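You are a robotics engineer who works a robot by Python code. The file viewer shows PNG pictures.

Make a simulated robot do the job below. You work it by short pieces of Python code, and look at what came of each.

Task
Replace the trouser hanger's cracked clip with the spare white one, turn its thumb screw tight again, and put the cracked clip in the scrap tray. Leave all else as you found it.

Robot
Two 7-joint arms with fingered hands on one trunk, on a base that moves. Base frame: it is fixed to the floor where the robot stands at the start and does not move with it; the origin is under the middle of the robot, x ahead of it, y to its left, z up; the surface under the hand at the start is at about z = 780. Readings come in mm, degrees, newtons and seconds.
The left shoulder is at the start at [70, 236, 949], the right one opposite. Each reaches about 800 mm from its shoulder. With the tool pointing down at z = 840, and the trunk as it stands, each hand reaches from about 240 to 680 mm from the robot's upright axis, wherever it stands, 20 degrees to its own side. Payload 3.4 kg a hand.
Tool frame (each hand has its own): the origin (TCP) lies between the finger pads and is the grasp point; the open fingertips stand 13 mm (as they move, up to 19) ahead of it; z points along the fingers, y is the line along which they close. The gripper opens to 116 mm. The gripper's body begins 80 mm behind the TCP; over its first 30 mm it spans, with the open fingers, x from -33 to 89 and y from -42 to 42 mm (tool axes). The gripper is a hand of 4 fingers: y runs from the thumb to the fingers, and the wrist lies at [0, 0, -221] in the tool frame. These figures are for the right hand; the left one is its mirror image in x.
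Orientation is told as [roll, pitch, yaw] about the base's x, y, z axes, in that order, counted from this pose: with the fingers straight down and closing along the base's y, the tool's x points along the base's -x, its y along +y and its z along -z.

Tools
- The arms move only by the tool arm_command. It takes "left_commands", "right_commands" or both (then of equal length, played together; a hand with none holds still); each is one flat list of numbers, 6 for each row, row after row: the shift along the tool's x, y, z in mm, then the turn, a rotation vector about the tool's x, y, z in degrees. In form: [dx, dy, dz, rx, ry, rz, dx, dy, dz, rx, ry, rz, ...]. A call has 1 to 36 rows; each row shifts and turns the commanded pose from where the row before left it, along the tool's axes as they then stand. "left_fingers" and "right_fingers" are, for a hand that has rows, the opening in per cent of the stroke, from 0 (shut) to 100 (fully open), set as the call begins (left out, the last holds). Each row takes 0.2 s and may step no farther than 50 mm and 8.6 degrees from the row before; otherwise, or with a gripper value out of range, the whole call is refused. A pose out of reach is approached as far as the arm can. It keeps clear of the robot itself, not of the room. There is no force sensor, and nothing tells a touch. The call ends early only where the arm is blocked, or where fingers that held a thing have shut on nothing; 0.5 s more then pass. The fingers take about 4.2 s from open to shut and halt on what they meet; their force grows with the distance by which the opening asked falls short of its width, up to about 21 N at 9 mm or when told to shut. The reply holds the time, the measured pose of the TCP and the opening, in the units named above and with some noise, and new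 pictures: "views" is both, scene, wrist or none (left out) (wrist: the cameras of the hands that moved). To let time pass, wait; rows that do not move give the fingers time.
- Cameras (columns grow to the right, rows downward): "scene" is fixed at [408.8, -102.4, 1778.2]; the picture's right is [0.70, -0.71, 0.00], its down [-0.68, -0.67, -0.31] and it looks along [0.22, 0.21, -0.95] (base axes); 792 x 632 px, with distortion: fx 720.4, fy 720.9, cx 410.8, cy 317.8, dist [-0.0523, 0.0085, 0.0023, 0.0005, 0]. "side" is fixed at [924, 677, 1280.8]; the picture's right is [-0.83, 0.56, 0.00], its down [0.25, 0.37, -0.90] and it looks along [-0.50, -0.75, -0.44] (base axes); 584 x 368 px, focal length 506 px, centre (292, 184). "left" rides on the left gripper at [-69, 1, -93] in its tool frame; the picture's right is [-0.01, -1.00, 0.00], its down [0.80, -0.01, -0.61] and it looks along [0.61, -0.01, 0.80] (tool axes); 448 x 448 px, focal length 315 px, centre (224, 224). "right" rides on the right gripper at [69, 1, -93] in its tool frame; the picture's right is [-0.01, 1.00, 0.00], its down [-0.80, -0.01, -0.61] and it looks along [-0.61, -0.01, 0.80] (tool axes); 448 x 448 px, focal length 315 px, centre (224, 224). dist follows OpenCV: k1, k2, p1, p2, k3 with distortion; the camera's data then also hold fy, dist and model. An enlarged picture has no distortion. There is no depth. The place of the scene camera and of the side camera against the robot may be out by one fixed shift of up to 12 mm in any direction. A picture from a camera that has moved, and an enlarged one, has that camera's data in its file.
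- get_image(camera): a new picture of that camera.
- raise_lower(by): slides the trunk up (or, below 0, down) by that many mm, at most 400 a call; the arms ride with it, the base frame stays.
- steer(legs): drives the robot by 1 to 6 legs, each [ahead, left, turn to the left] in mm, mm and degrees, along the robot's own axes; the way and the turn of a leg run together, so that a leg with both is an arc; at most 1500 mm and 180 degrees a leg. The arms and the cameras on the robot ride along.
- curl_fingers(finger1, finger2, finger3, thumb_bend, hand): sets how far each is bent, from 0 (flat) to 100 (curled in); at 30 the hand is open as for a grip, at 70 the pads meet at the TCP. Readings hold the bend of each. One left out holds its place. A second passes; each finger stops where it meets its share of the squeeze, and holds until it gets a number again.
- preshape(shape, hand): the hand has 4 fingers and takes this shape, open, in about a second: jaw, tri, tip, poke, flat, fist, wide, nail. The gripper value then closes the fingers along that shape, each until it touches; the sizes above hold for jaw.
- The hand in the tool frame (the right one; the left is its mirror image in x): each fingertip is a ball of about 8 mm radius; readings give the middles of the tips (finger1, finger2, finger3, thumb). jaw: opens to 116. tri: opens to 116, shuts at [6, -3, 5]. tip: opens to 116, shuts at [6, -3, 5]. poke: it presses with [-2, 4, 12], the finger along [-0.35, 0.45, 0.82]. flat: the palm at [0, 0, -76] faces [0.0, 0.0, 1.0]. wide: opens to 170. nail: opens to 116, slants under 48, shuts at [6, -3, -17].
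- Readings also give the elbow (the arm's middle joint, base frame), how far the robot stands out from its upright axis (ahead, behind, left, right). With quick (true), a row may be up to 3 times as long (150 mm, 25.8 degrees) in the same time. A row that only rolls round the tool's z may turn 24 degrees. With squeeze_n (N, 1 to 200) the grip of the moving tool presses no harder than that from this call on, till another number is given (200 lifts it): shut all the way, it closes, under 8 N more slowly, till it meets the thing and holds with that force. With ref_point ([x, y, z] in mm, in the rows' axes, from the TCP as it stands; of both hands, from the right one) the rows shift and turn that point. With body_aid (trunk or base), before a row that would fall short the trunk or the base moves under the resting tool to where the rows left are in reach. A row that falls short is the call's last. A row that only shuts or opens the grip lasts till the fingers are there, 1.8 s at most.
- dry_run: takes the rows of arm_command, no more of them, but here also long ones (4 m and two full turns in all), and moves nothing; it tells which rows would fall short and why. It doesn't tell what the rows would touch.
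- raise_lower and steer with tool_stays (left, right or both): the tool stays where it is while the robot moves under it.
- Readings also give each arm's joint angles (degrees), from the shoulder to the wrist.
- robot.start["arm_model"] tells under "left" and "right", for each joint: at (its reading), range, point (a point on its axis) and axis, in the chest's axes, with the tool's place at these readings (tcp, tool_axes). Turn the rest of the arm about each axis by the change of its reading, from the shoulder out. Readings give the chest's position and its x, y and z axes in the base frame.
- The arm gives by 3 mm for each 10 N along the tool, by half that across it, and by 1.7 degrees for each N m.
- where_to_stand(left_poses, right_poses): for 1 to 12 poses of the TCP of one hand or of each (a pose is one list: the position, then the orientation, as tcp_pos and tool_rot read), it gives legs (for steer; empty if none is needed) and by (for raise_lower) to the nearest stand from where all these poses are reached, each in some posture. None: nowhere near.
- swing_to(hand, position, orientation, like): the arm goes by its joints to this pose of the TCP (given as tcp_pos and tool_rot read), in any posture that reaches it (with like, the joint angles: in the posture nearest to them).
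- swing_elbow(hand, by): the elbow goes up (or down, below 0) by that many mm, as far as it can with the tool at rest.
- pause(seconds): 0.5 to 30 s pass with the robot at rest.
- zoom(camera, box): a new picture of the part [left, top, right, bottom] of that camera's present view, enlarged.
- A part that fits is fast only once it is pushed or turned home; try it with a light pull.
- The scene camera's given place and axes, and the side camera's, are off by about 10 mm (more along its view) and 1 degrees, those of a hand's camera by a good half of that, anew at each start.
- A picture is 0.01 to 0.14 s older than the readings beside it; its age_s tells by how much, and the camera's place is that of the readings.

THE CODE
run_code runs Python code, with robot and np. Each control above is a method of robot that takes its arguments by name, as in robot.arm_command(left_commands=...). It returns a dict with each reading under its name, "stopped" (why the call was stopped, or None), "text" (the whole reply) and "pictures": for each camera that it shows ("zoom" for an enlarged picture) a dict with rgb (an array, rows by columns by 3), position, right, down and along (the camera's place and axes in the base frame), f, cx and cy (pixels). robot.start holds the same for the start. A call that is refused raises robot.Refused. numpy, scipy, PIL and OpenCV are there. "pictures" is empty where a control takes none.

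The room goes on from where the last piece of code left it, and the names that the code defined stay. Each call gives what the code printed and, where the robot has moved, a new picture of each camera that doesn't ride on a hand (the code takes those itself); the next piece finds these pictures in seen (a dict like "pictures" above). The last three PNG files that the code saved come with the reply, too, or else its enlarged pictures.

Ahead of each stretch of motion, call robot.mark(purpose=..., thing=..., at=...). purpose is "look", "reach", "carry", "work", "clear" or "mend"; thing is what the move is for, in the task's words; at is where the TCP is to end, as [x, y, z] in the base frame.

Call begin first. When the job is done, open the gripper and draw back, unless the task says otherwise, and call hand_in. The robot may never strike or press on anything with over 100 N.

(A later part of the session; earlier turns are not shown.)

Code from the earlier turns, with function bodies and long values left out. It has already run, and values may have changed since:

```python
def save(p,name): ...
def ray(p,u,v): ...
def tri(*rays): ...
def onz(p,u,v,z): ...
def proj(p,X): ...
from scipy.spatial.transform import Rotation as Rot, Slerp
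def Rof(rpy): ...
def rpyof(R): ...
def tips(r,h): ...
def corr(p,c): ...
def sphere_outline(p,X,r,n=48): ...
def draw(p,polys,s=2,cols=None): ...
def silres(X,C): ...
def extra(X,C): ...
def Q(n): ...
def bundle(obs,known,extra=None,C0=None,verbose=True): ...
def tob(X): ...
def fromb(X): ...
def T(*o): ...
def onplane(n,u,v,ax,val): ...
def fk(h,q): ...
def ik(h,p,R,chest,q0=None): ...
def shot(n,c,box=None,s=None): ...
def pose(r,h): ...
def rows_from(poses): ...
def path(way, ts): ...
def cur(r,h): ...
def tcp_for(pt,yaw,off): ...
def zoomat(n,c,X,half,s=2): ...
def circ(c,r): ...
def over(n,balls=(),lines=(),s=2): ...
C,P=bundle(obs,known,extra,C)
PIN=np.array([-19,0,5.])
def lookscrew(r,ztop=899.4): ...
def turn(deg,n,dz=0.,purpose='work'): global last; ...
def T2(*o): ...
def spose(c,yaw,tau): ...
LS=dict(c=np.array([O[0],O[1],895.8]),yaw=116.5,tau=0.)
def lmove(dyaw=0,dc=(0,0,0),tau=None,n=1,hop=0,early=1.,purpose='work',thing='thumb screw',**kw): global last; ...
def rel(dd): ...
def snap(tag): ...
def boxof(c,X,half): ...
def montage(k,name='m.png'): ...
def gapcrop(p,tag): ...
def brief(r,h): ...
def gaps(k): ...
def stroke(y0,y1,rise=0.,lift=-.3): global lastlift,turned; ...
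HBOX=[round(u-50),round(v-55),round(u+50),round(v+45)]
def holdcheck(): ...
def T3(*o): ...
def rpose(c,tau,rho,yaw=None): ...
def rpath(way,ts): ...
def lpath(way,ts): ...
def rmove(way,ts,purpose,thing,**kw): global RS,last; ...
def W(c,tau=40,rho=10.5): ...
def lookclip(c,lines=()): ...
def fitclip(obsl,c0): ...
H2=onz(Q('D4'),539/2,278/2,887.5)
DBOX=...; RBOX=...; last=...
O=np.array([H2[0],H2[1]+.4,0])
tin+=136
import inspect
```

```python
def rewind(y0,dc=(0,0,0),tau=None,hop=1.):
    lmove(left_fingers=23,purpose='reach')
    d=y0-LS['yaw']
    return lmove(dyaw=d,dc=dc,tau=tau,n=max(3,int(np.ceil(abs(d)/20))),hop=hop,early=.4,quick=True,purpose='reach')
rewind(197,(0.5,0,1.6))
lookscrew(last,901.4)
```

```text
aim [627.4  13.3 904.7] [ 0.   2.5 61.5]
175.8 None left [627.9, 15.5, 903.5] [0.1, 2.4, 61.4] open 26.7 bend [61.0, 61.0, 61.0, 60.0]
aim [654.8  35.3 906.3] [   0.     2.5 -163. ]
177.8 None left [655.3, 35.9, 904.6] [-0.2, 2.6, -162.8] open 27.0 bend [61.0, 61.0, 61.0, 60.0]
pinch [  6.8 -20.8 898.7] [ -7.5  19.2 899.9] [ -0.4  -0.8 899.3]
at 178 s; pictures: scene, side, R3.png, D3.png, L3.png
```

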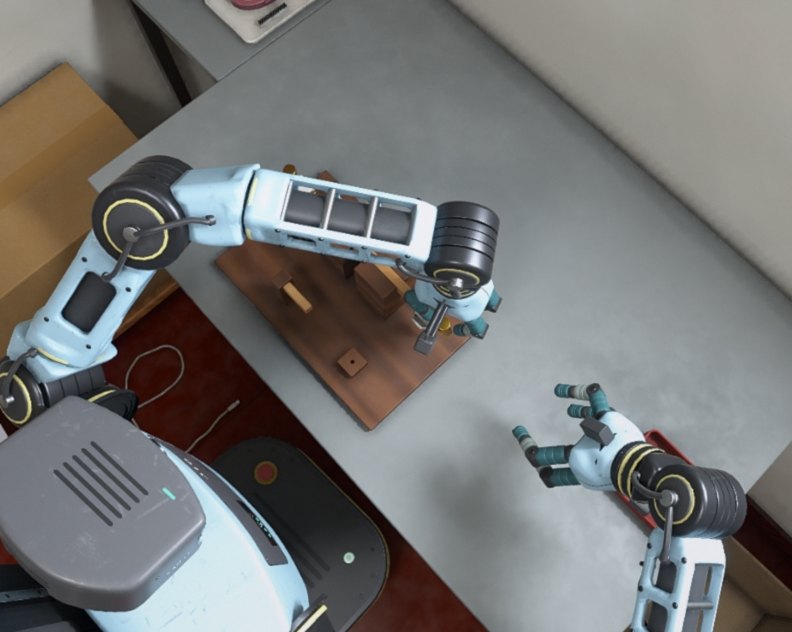

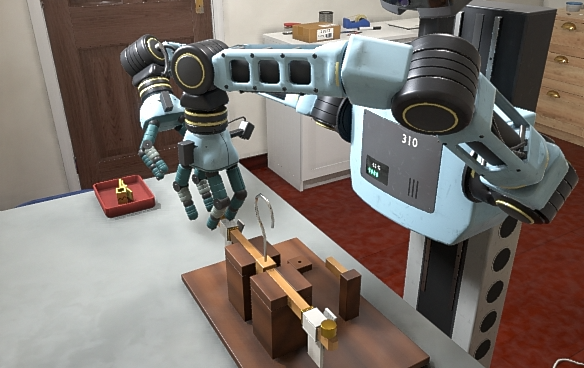

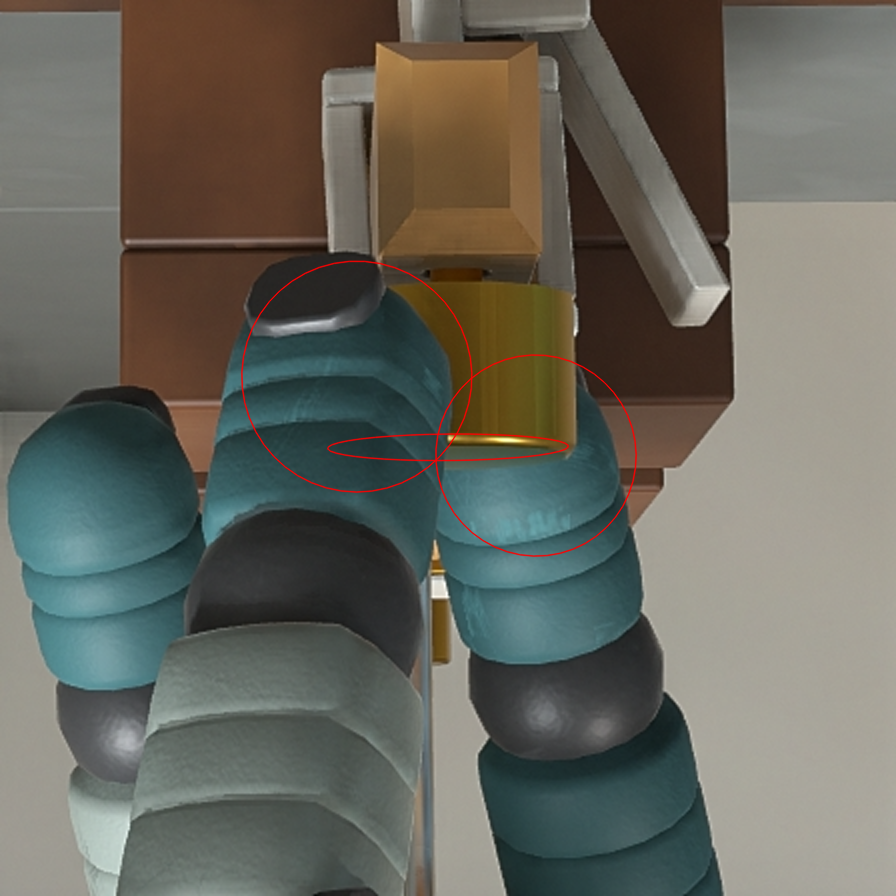

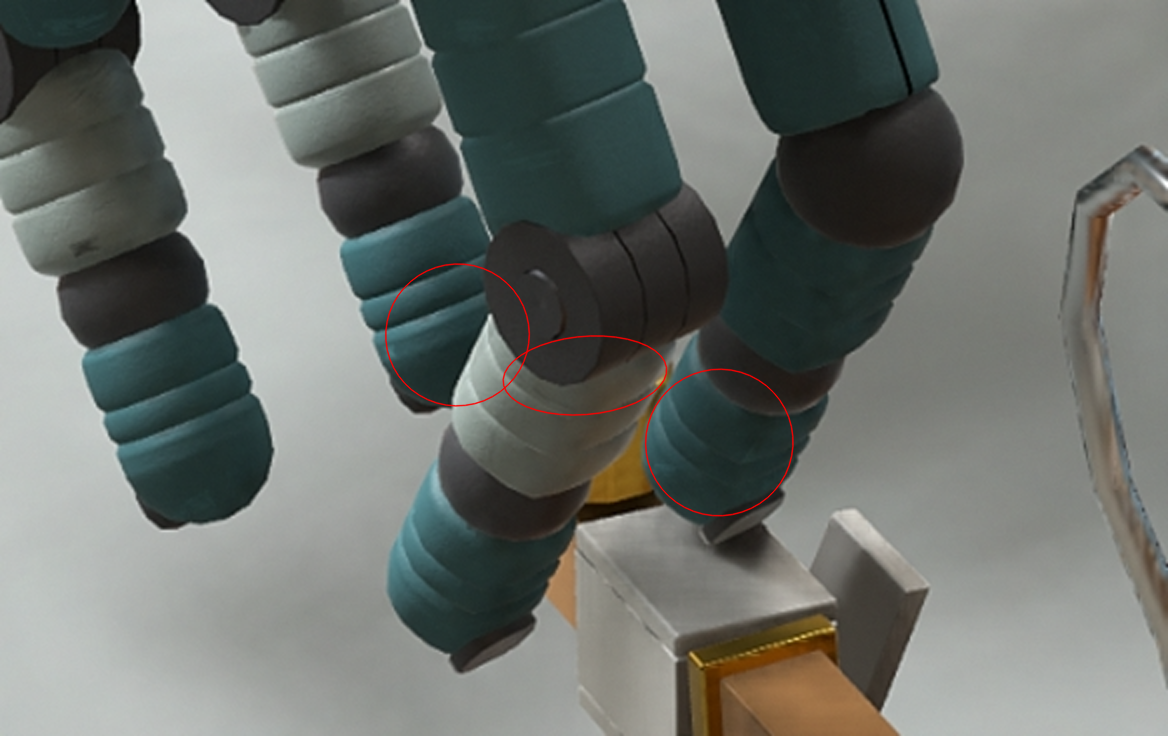

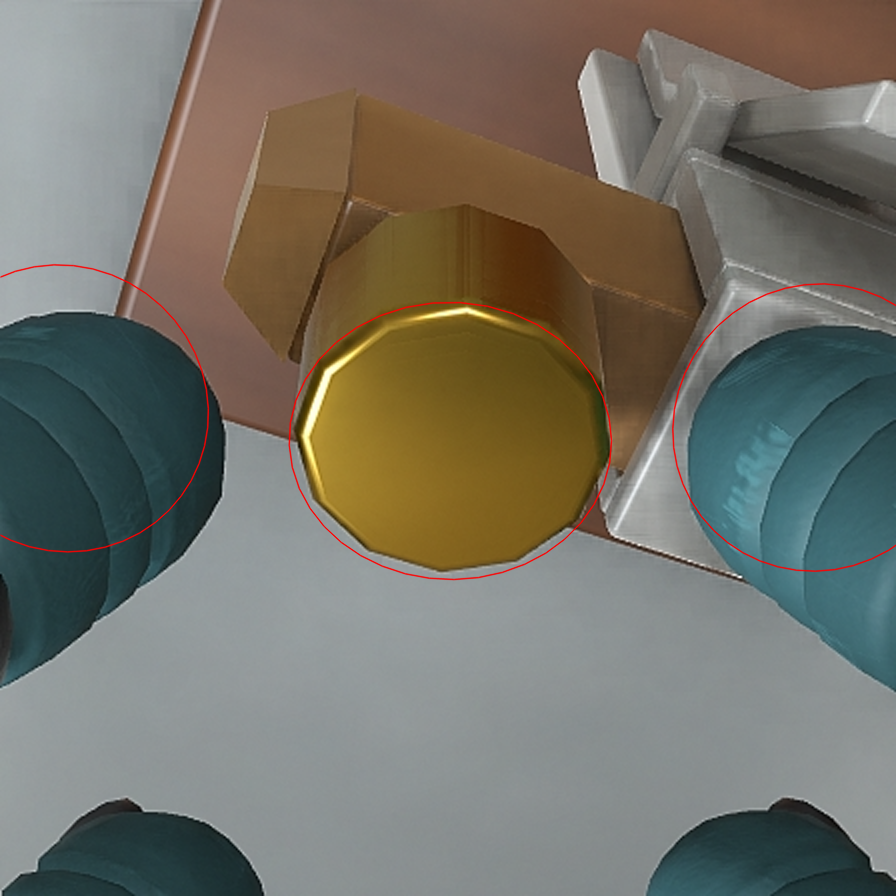

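```python
turned=tin
snap('open')
lmove(left_fingers=0); snap('shut')
lmove(dyaw=-136,dc=(0,0,-.2),n=16); tin+=136; turned=tin; snap('mid')
montage(3); gaps(3)
zoomat('D3','side',[O[0],O[1],899],26)
```

```text
aim [654.8  35.3 906.3] [   0.     2.5 -163. ]
179.5 None left [655.3, 36.0, 904.3] [-0.2, 2.6, -163.1] open 9.5 bend [66.0, 71.0, 72.0, 65.0]
aim [627.8  13.4 906.1] [ 0.   2.5 61. ]
183.5 None left [628.3, 13.5, 905.4] [0.0, 2.4, 60.9] open 9.7 bend [66.0, 71.0, 72.0, 65.0]
at 184 s; pictures: scene, side, m.png, gap.png, D3.png
```

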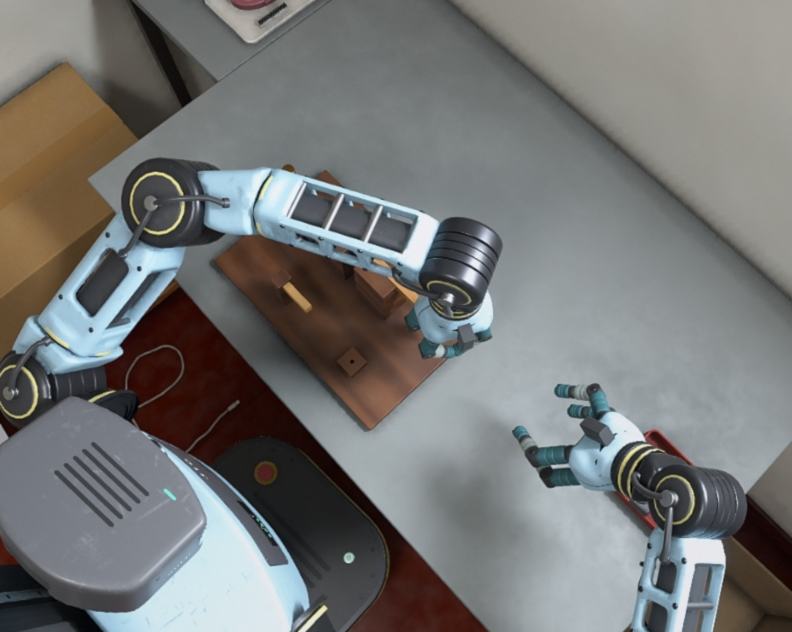

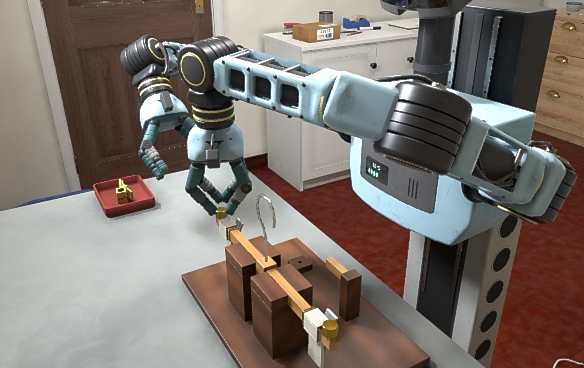

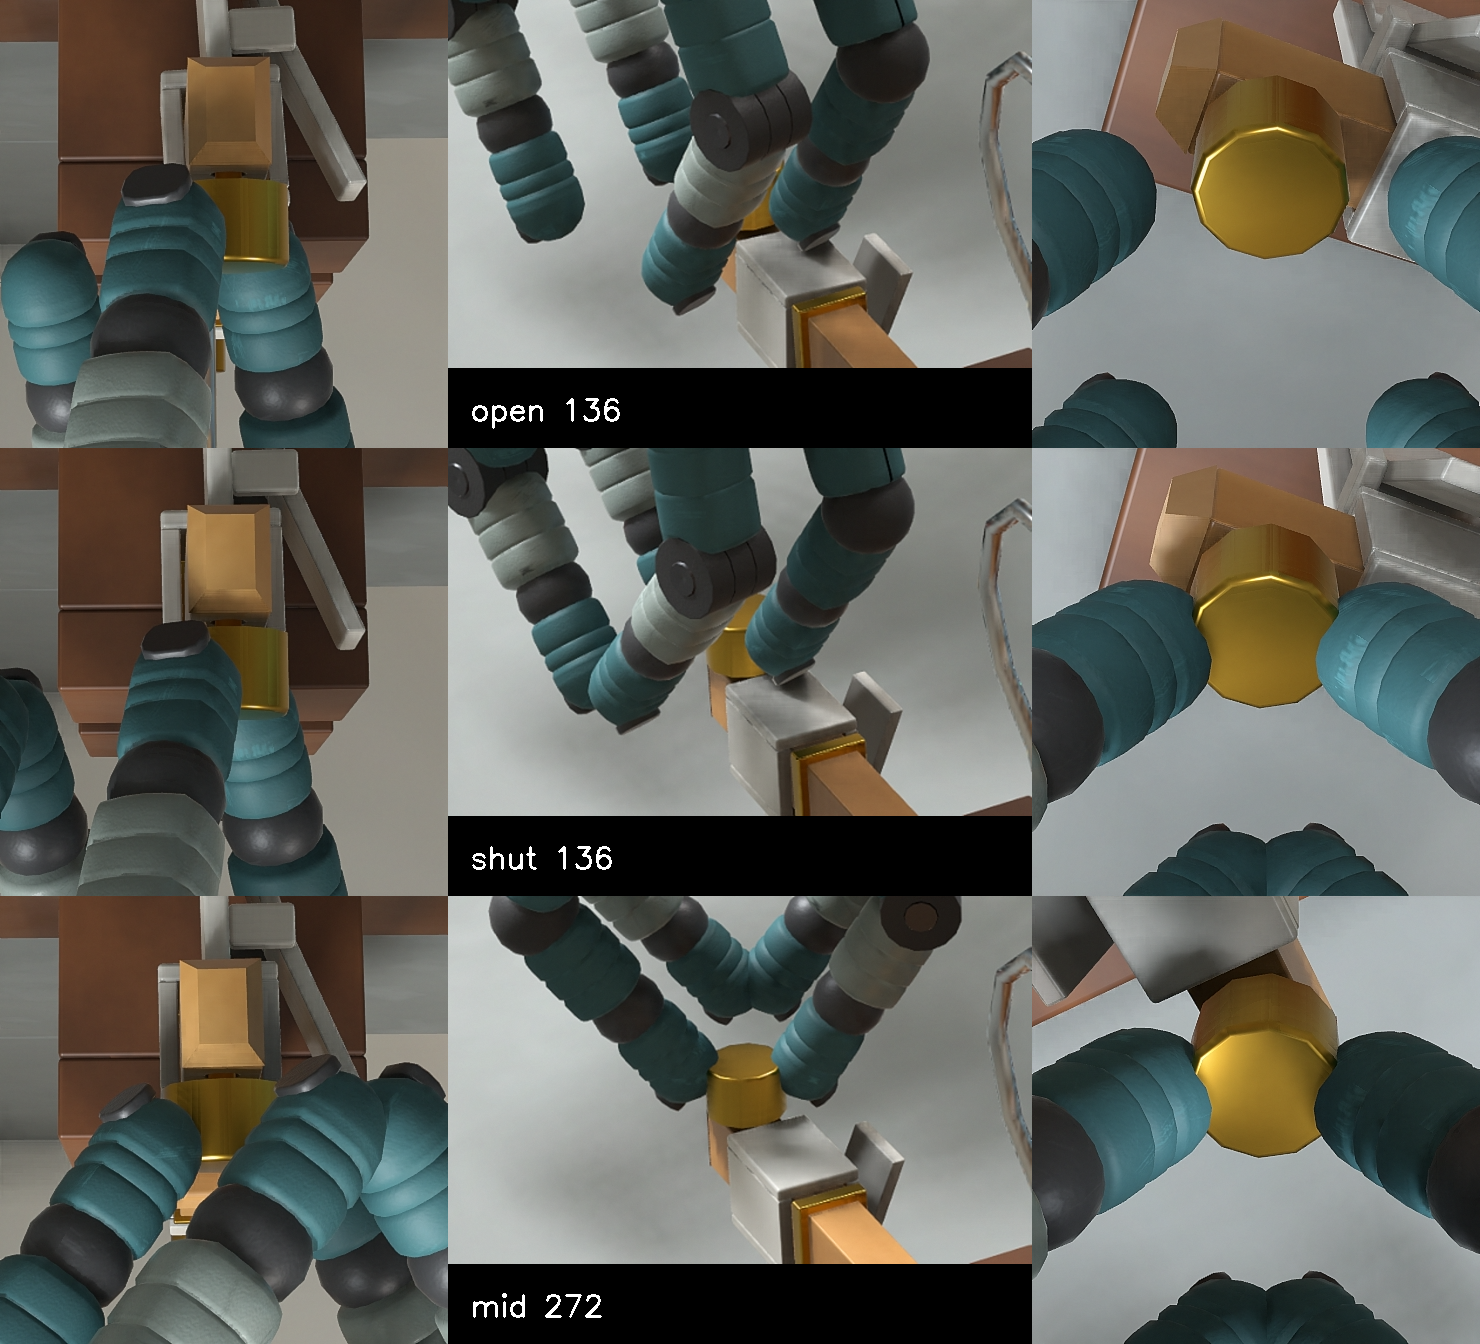

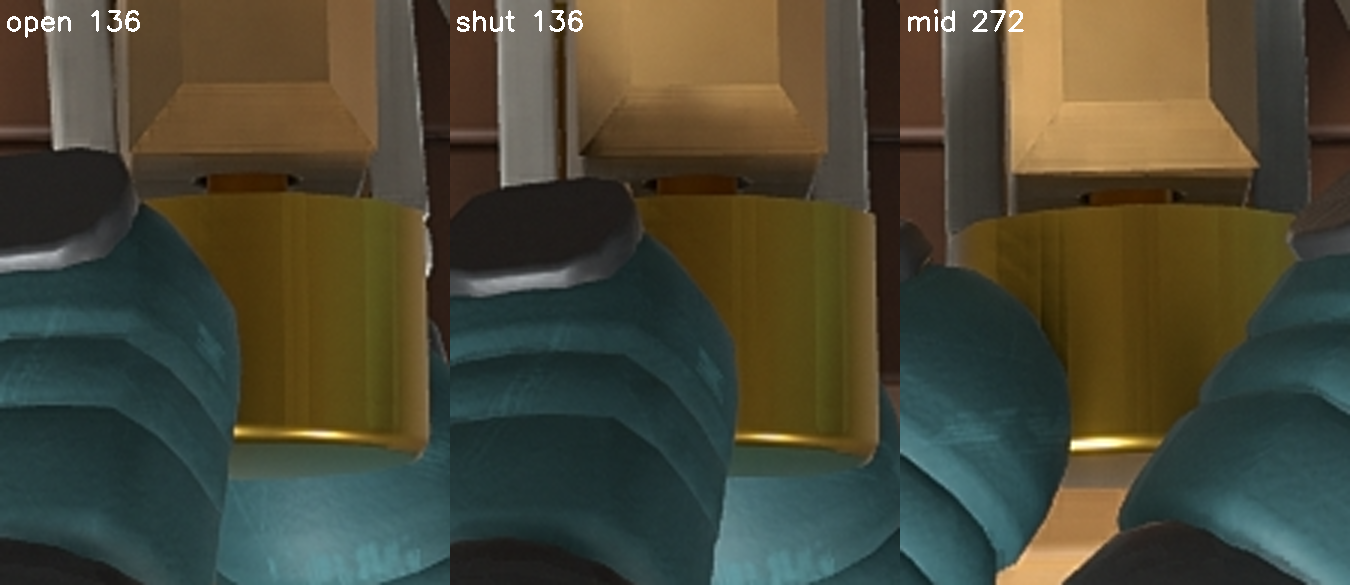

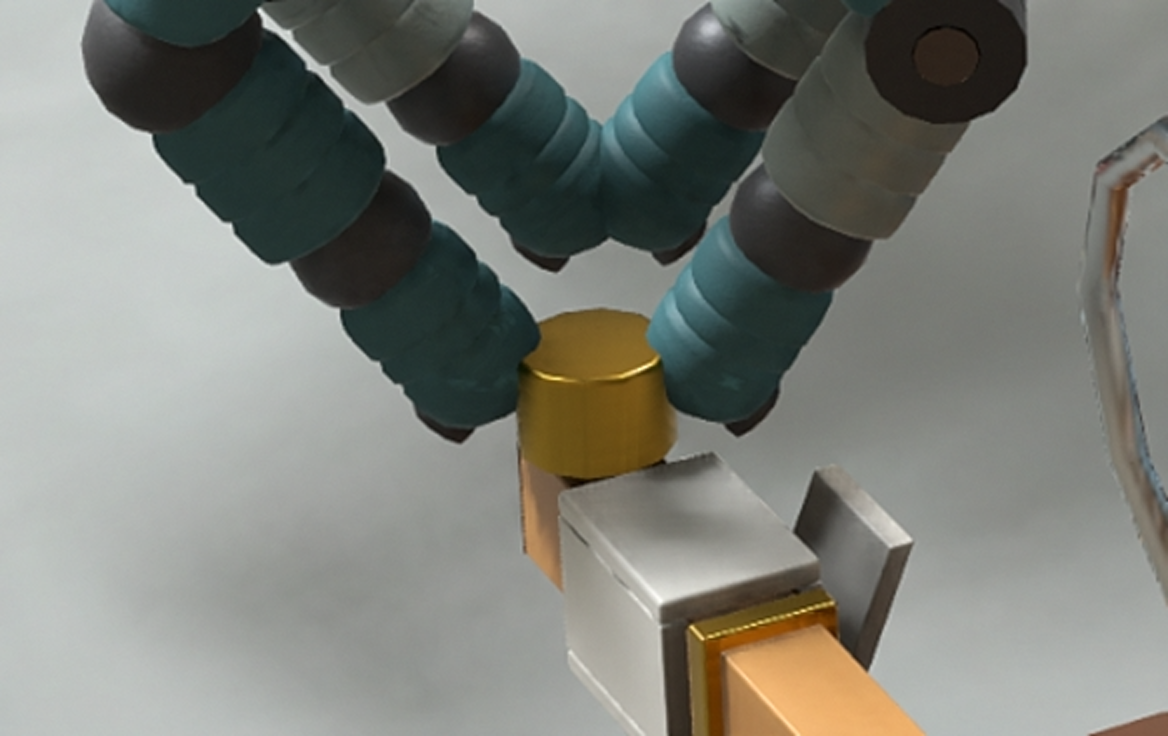

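```python
lmove(dyaw=-189,dc=(0,0,-.5),n=23); tin+=189; turned=tin; snap('end')
montage(2); gaps(3)
t=tips(last,'left');print(tob(t[0]),tob(t[3]))
```

```text
aim [648.4  44.6 905.6] [   0.     2.5 -128. ]
186.7 stopped in row 14 (left hand): the held thing left the tool; the commanded pose is now the measured one left [625.1, 44.8, 904.5] [0.1, 2.6, -46.7] open 0.1 bend [71.0, 71.0, 71.0, 70.0]
[  4.1   4.4 898.8] [ -3.5  -3.7 899.4]
at 187 s; pictures: scene, side, m.png, gap.png
```

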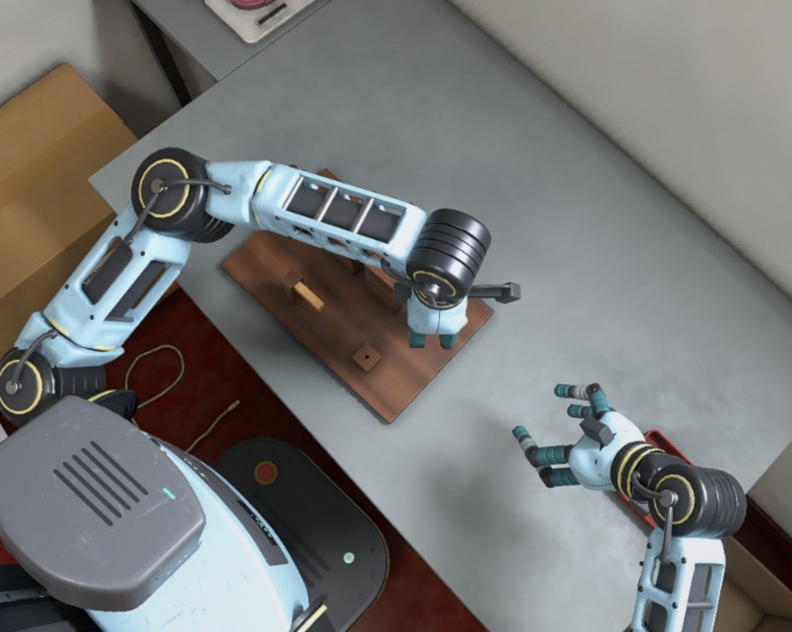

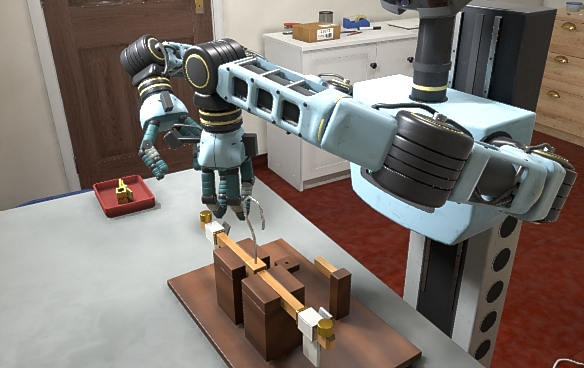

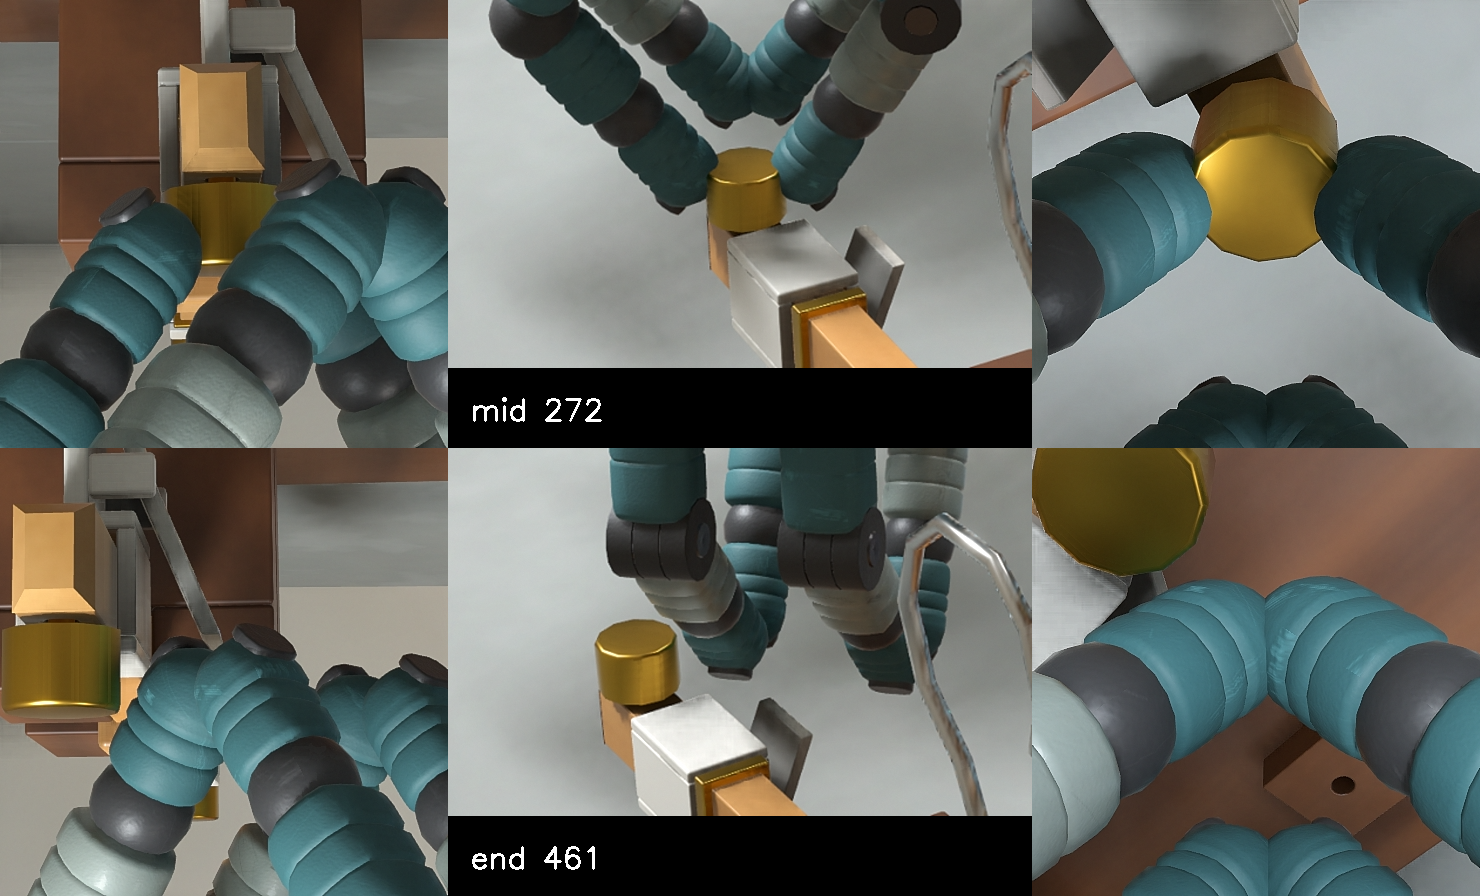

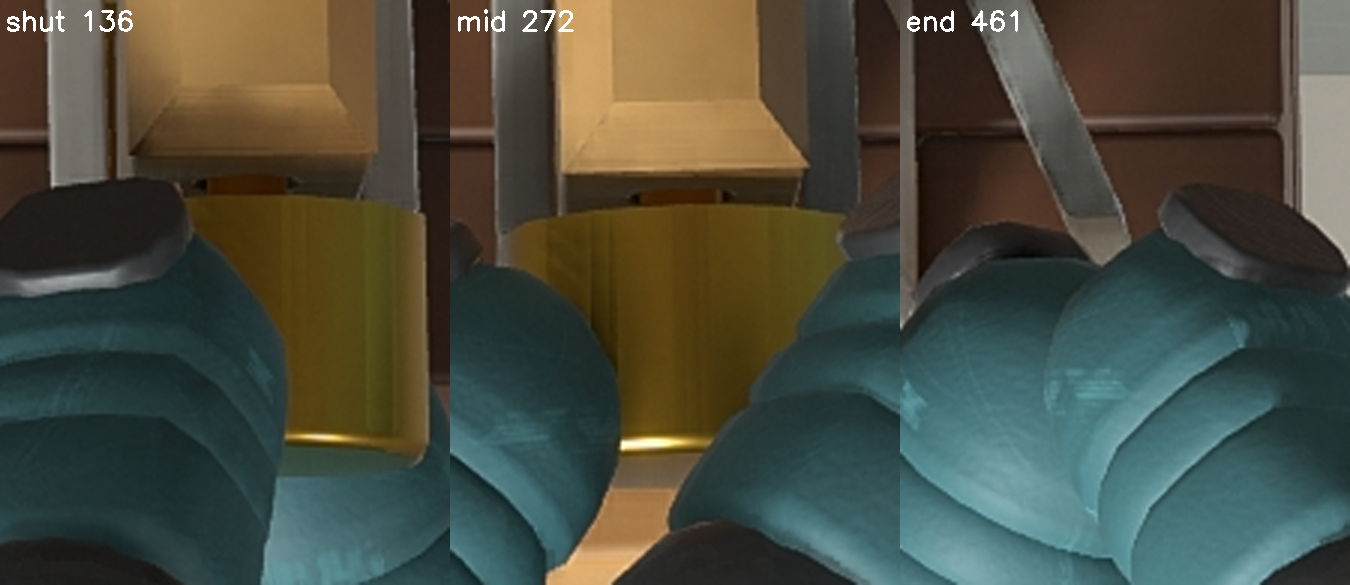

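```python
print(last['text'])
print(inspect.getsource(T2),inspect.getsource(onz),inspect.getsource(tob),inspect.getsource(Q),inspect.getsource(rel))
X=[652,33,895]
zoomat('R3','right',X,55);zoomat('D3','side',X,26);zoomat('L3','left',X,130)
```

```text
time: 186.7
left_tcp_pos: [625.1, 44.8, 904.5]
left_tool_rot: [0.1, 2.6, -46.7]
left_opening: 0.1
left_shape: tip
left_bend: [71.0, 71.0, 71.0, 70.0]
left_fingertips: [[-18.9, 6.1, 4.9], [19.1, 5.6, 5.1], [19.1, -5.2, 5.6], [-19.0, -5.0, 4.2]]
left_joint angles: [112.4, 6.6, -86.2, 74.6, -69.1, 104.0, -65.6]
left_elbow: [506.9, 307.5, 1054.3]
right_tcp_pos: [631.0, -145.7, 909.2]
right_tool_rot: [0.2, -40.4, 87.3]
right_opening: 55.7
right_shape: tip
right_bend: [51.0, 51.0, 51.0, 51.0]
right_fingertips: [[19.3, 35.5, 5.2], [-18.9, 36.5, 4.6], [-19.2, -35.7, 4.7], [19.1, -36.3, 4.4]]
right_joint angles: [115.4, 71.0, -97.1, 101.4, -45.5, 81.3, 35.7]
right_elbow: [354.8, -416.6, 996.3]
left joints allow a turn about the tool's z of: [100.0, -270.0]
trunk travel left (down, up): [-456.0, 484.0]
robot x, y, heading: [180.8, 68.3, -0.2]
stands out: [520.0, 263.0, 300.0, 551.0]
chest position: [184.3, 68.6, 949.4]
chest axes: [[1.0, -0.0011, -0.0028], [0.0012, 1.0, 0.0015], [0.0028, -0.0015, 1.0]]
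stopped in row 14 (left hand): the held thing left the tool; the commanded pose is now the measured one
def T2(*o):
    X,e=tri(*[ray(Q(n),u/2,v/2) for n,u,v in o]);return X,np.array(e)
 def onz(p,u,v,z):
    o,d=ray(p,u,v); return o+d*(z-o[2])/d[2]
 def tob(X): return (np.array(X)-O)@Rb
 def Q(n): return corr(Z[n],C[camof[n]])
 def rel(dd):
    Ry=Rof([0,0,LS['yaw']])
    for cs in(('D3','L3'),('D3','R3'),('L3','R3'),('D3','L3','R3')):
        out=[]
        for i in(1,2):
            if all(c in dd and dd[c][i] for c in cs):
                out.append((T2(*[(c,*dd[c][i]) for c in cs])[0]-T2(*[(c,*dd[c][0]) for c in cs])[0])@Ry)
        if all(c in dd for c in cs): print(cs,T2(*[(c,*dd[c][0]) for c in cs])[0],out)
at 187 s; pictures: R3.png, D3.png, L3.png
```

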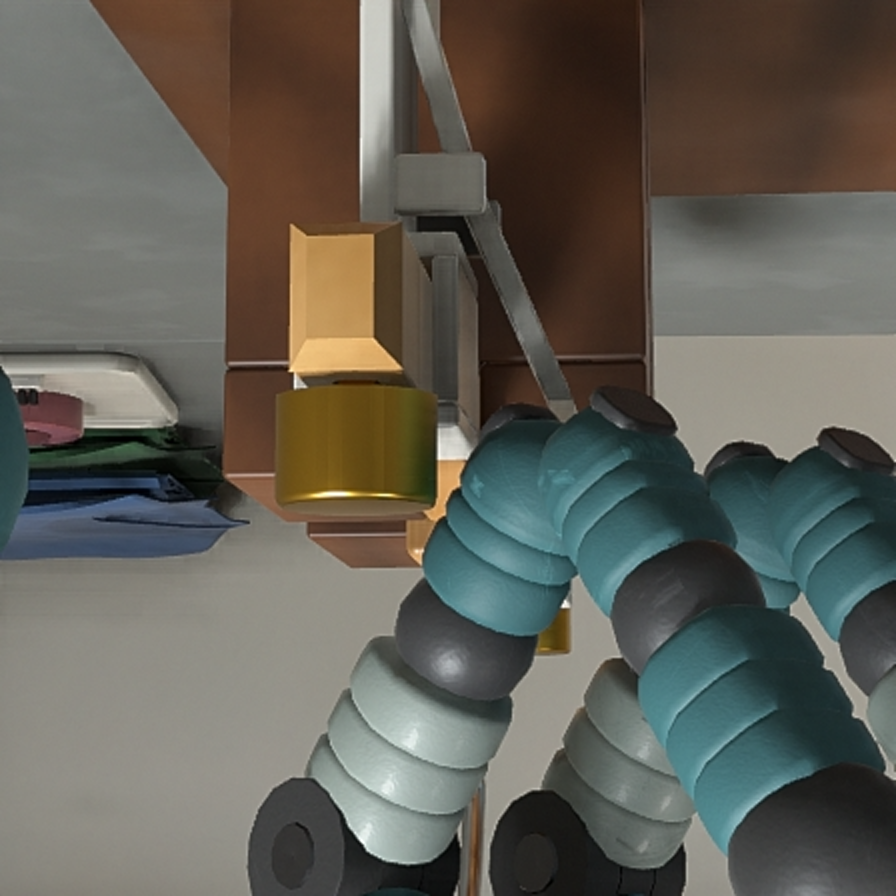

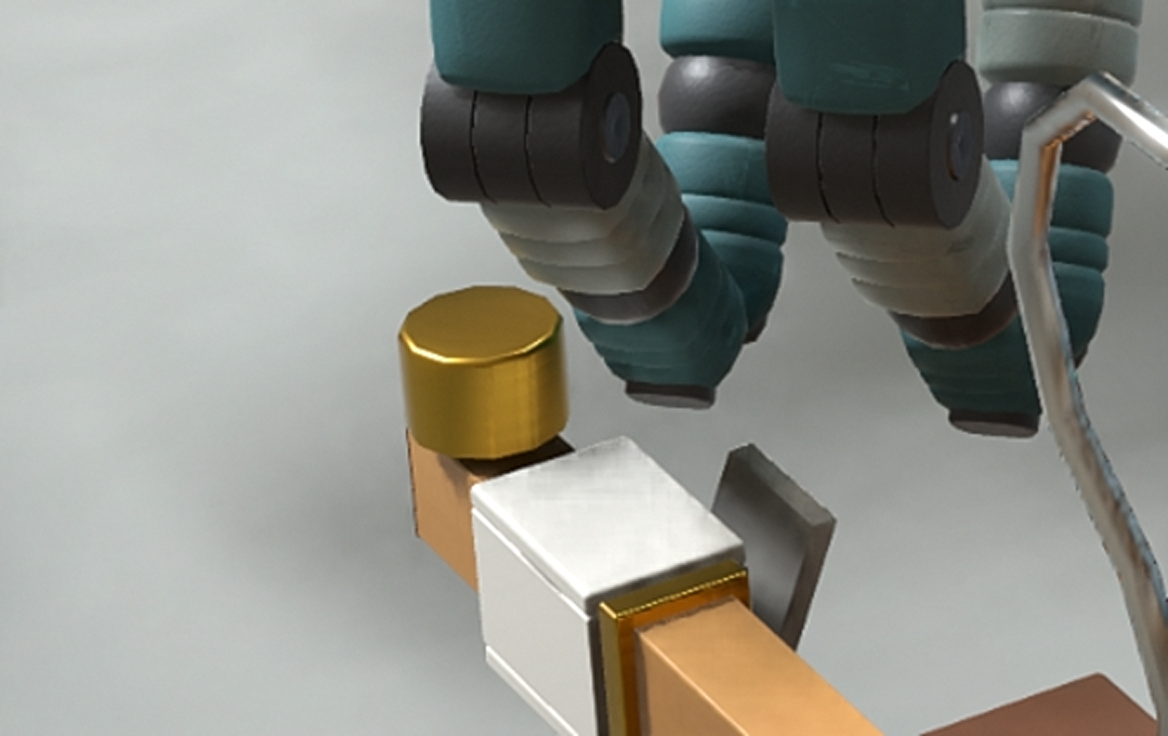

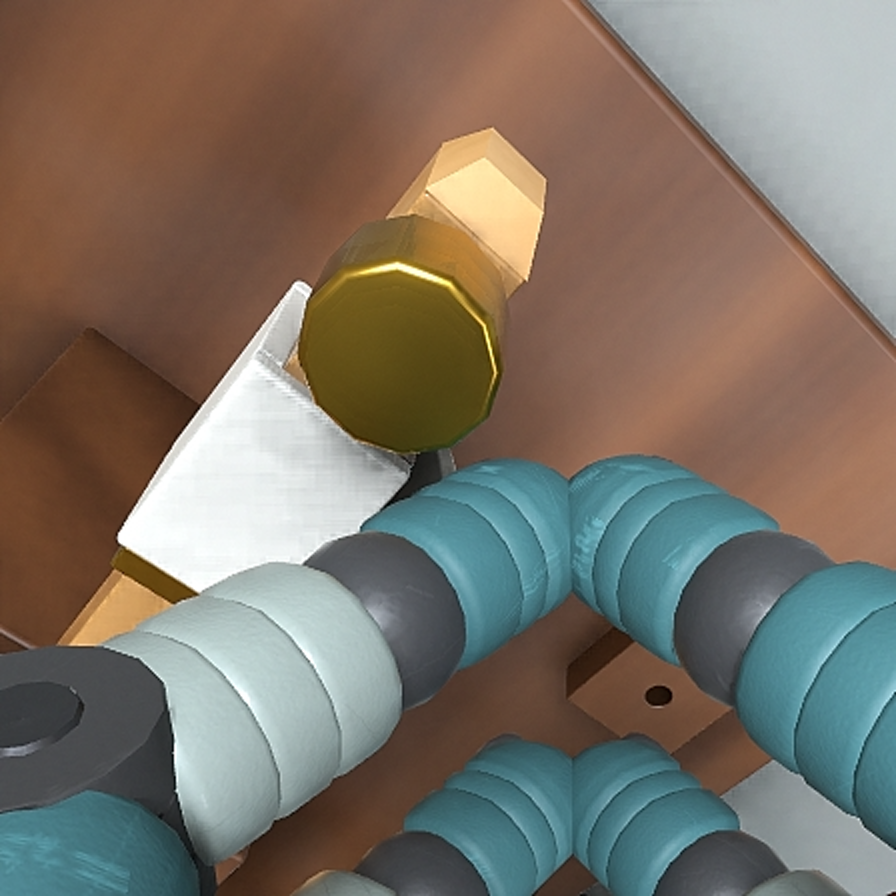

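```python
print('head',T2(('R3',355,504),('D3',482,324),('L3',401,357)))
print('head RD',T2(('R3',355,504),('D3',482,324)),'DL',T2(('D3',482,324),('L3',401,357)),'RL',T2(('R3',355,504),('L3',401,357)))
print('clip corner +x',T2(('D3',473,487),('L3',260,352)),'clip corner -x',T2(('D3',625,437),('L3',412,462)),'far +x',T2(('D3',588,601),('L3',119,541)))
print('nail f1',T2(('R3',525,406),('D3',672,404)))
# commanded pose is now the measured one
rs=[robot.get_image(camera='side') for i in range(6)]
print([ (r.get('left_tcp_pos'),r.get('left_tool_rot')) for r in rs])
shot('R4','right',np.array(proj(Q('_') if False else corr(robot.get_image(camera='right')['pictures']['right'],C['right']),[661,22,888]))[[0,1,0,1]]+np.array([-20,-20,20,20]),2)
zoomat('S3','scene',[600,150,800],150)
```

```text
head (array([661.6,  26.8, 901.1]), array([0.5, 0.5, 0.4]))
head RD (array([661.8,  28.2, 901.4]), array([0.1, 0.1])) DL (array([661.4,  26.7, 900.5]), array([0.2, 0.2])) RL (array([661.7,  26.2, 901.6]), array([0., 0.]))
clip corner +x (array([669.7,  40.4, 889.5]), array([0.2, 0.2])) clip corner -x (array([651.6,  39.8, 889.3]), array([0.5, 0.5])) far +x (array([669.3,  69. , 889.7]), array([0.2, 0.2]))
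nail f1 (array([643.9,  36.7, 889.7]), array([0., 0.]))
[(None, None), (None, None), (None, None), (None, None), (None, None), (None, None)]
at 187 s; pictures: R4.png, S3.png
```

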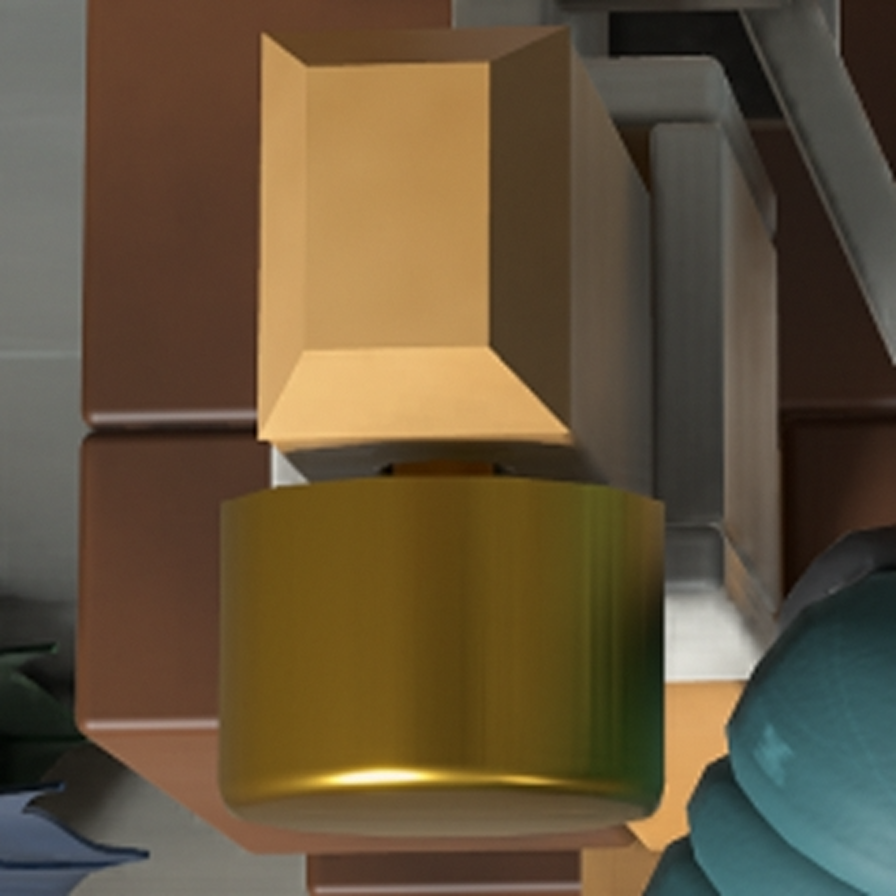

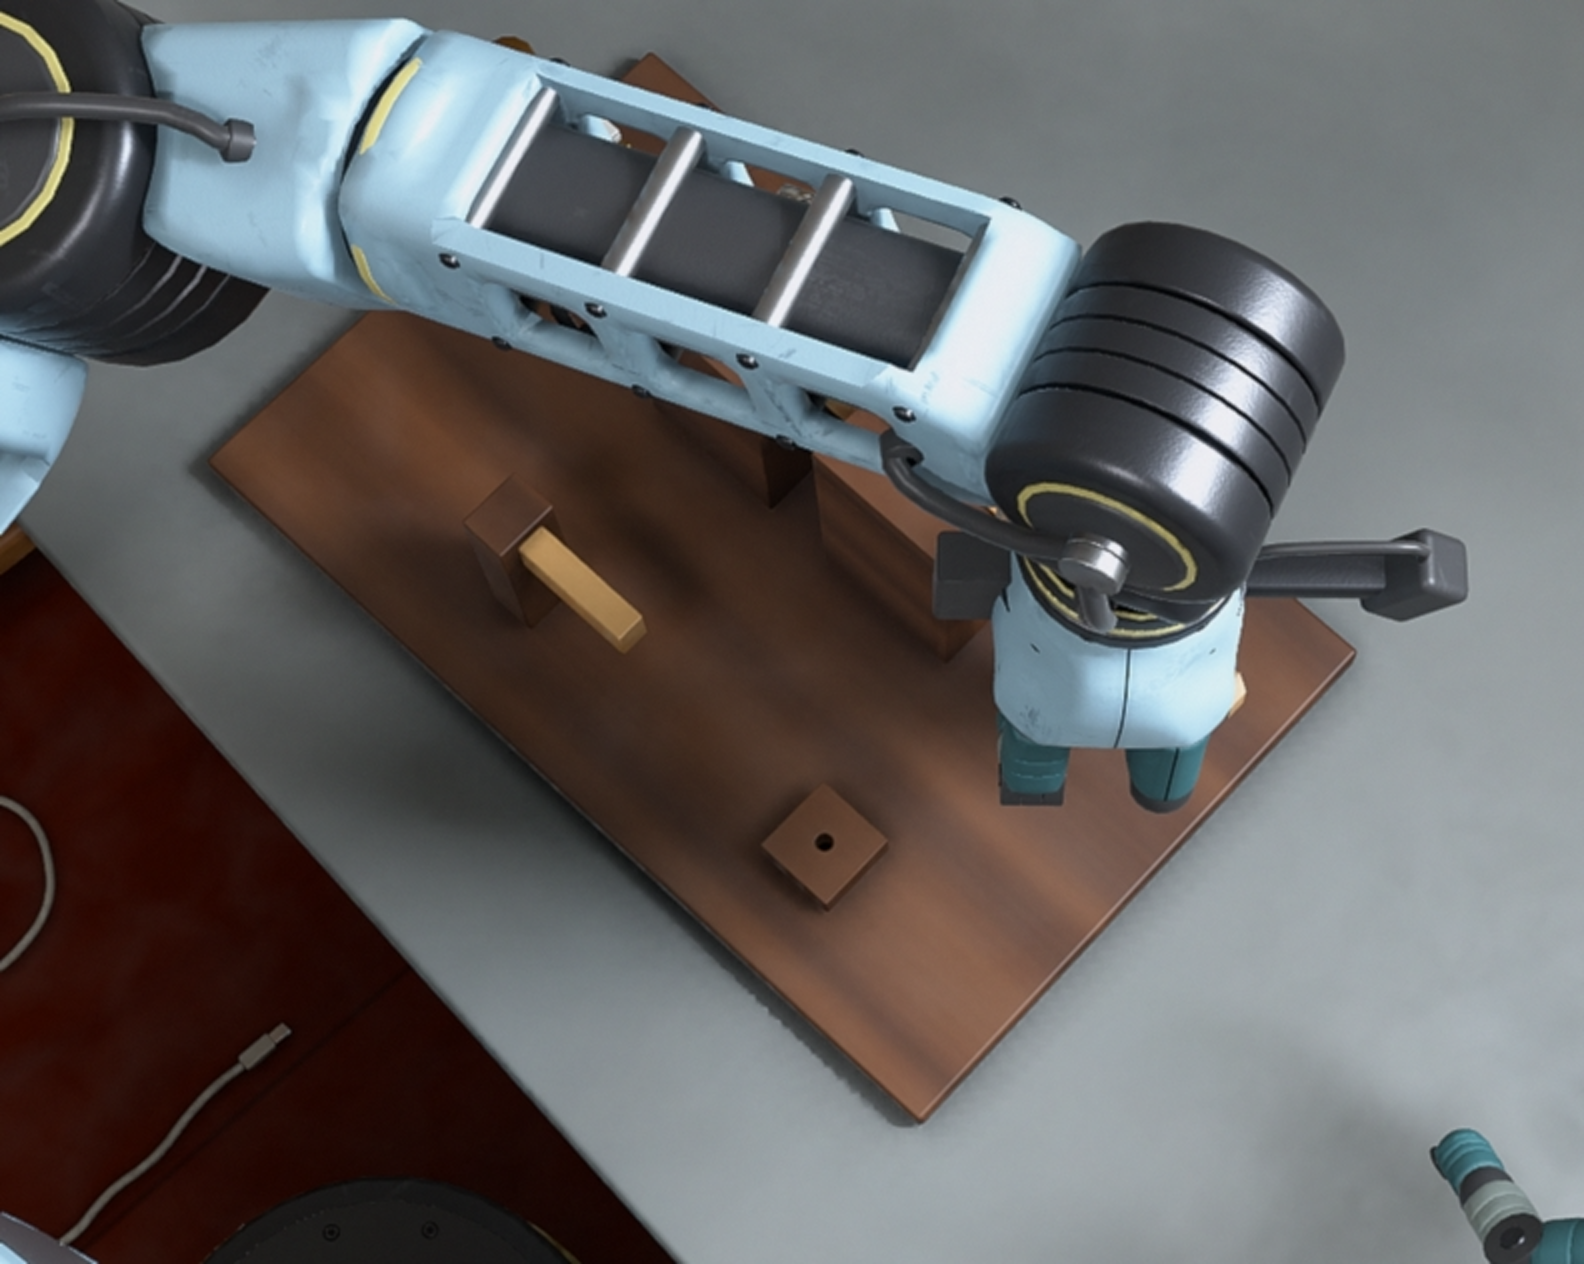

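```python
tin=380
R_=Rof([0,0,-46.7])@Rot.from_euler('y',2.55,degrees=True).as_matrix()
c0=np.array(last['left_tcp_pos'])+R_@PIN; print(c0)
LS.update(c=c0,yaw=-46.7,tau=2.55)
c1=c0+[0,0,13]
way=[list(c1)+[-46.7,2.55],[652,28,913,15,2.5],[660.6,26.4,910,75,2.5],[660.6,26.4,897.9,120,2.5]]
ps=lpath(way,[0,4,8,12])
allrows=rows_from([spose(c0,-46.7,2.55)]+ps)
d=robot.dry_run(left_commands=allrows);print(d['text'])
print(np.abs(np.array(allrows).reshape(-1,6)).max(0))
```

```text
[638.   31.1 898.7]
every row is in reach
left fingertips at the last pose, as now bent (base frame): [[655.0, 23.0, 899.0], [674.0, -10.0, 899.0], [684.0, -5.0, 899.0], [665.0, 28.0, 899.0]]
[ 4.3  6.9 13.   0.7  0.  15.6]
at 187 s; pictures: scene, side
```

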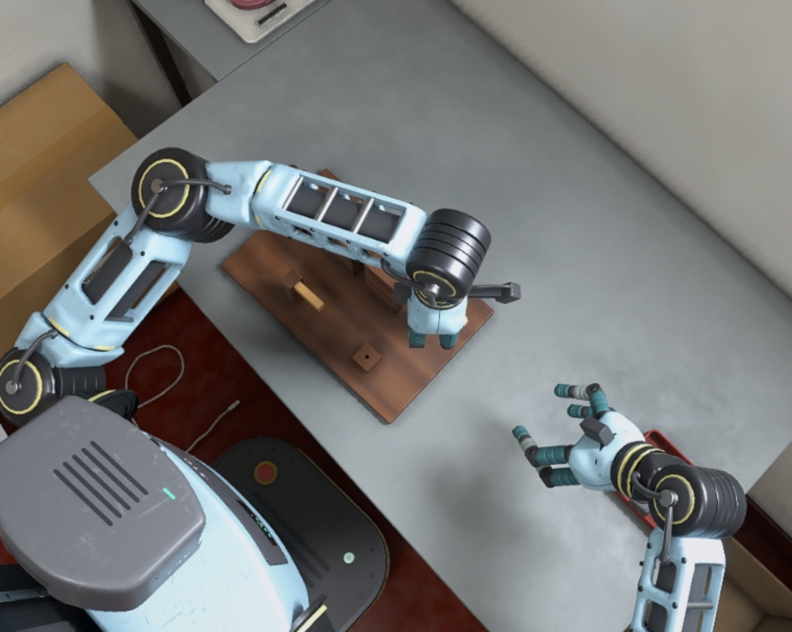

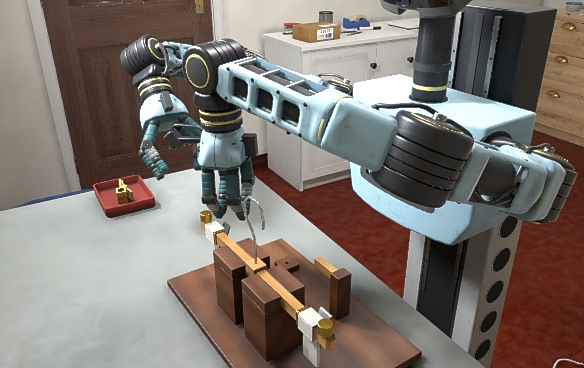

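```python
lmove(dc=(0,0,13),n=1,purpose='mend')
way[-1][2]=900.5
ps=lpath(way,[0,4,8,12])
robot.mark(purpose='mend',thing='thumb screw',at=[float(x) for x in ps[-1][0]])
last=robot.arm_command(left_commands=rows_from(ps),left_fingers=23,quick=True);brief(last,'left');print(ps[-1][0])
LS.update(c=np.array(way[-1][:3],float),yaw=120,tau=2.5)
Oold=np.array(O,float).copy();O=np.array([661.7,27.5,0])
lookscrew(last,900.9)
```

```text
aim [625.1  44.8 917.5] [  0.    2.6 -46.7]
187.5 None left [623.6, 44.7, 916.4] [0.1, 2.6, -46.5] open 0.1 bend [71.0, 71.0, 71.0, 70.0]
190.8 None left [670.4, 9.5, 905.2] [-0.1, 2.3, 120.3] open 27.3 bend [61.0, 61.0, 61.0, 61.0]
[670.   10.2 906.3]
pinch [-18.1 -13.1 900.3] [ 17.1   9.8 900.3] [ -0.5  -1.7 900.3]
at 191 s; pictures: scene, side, R3.png, D3.png, L3.png
```

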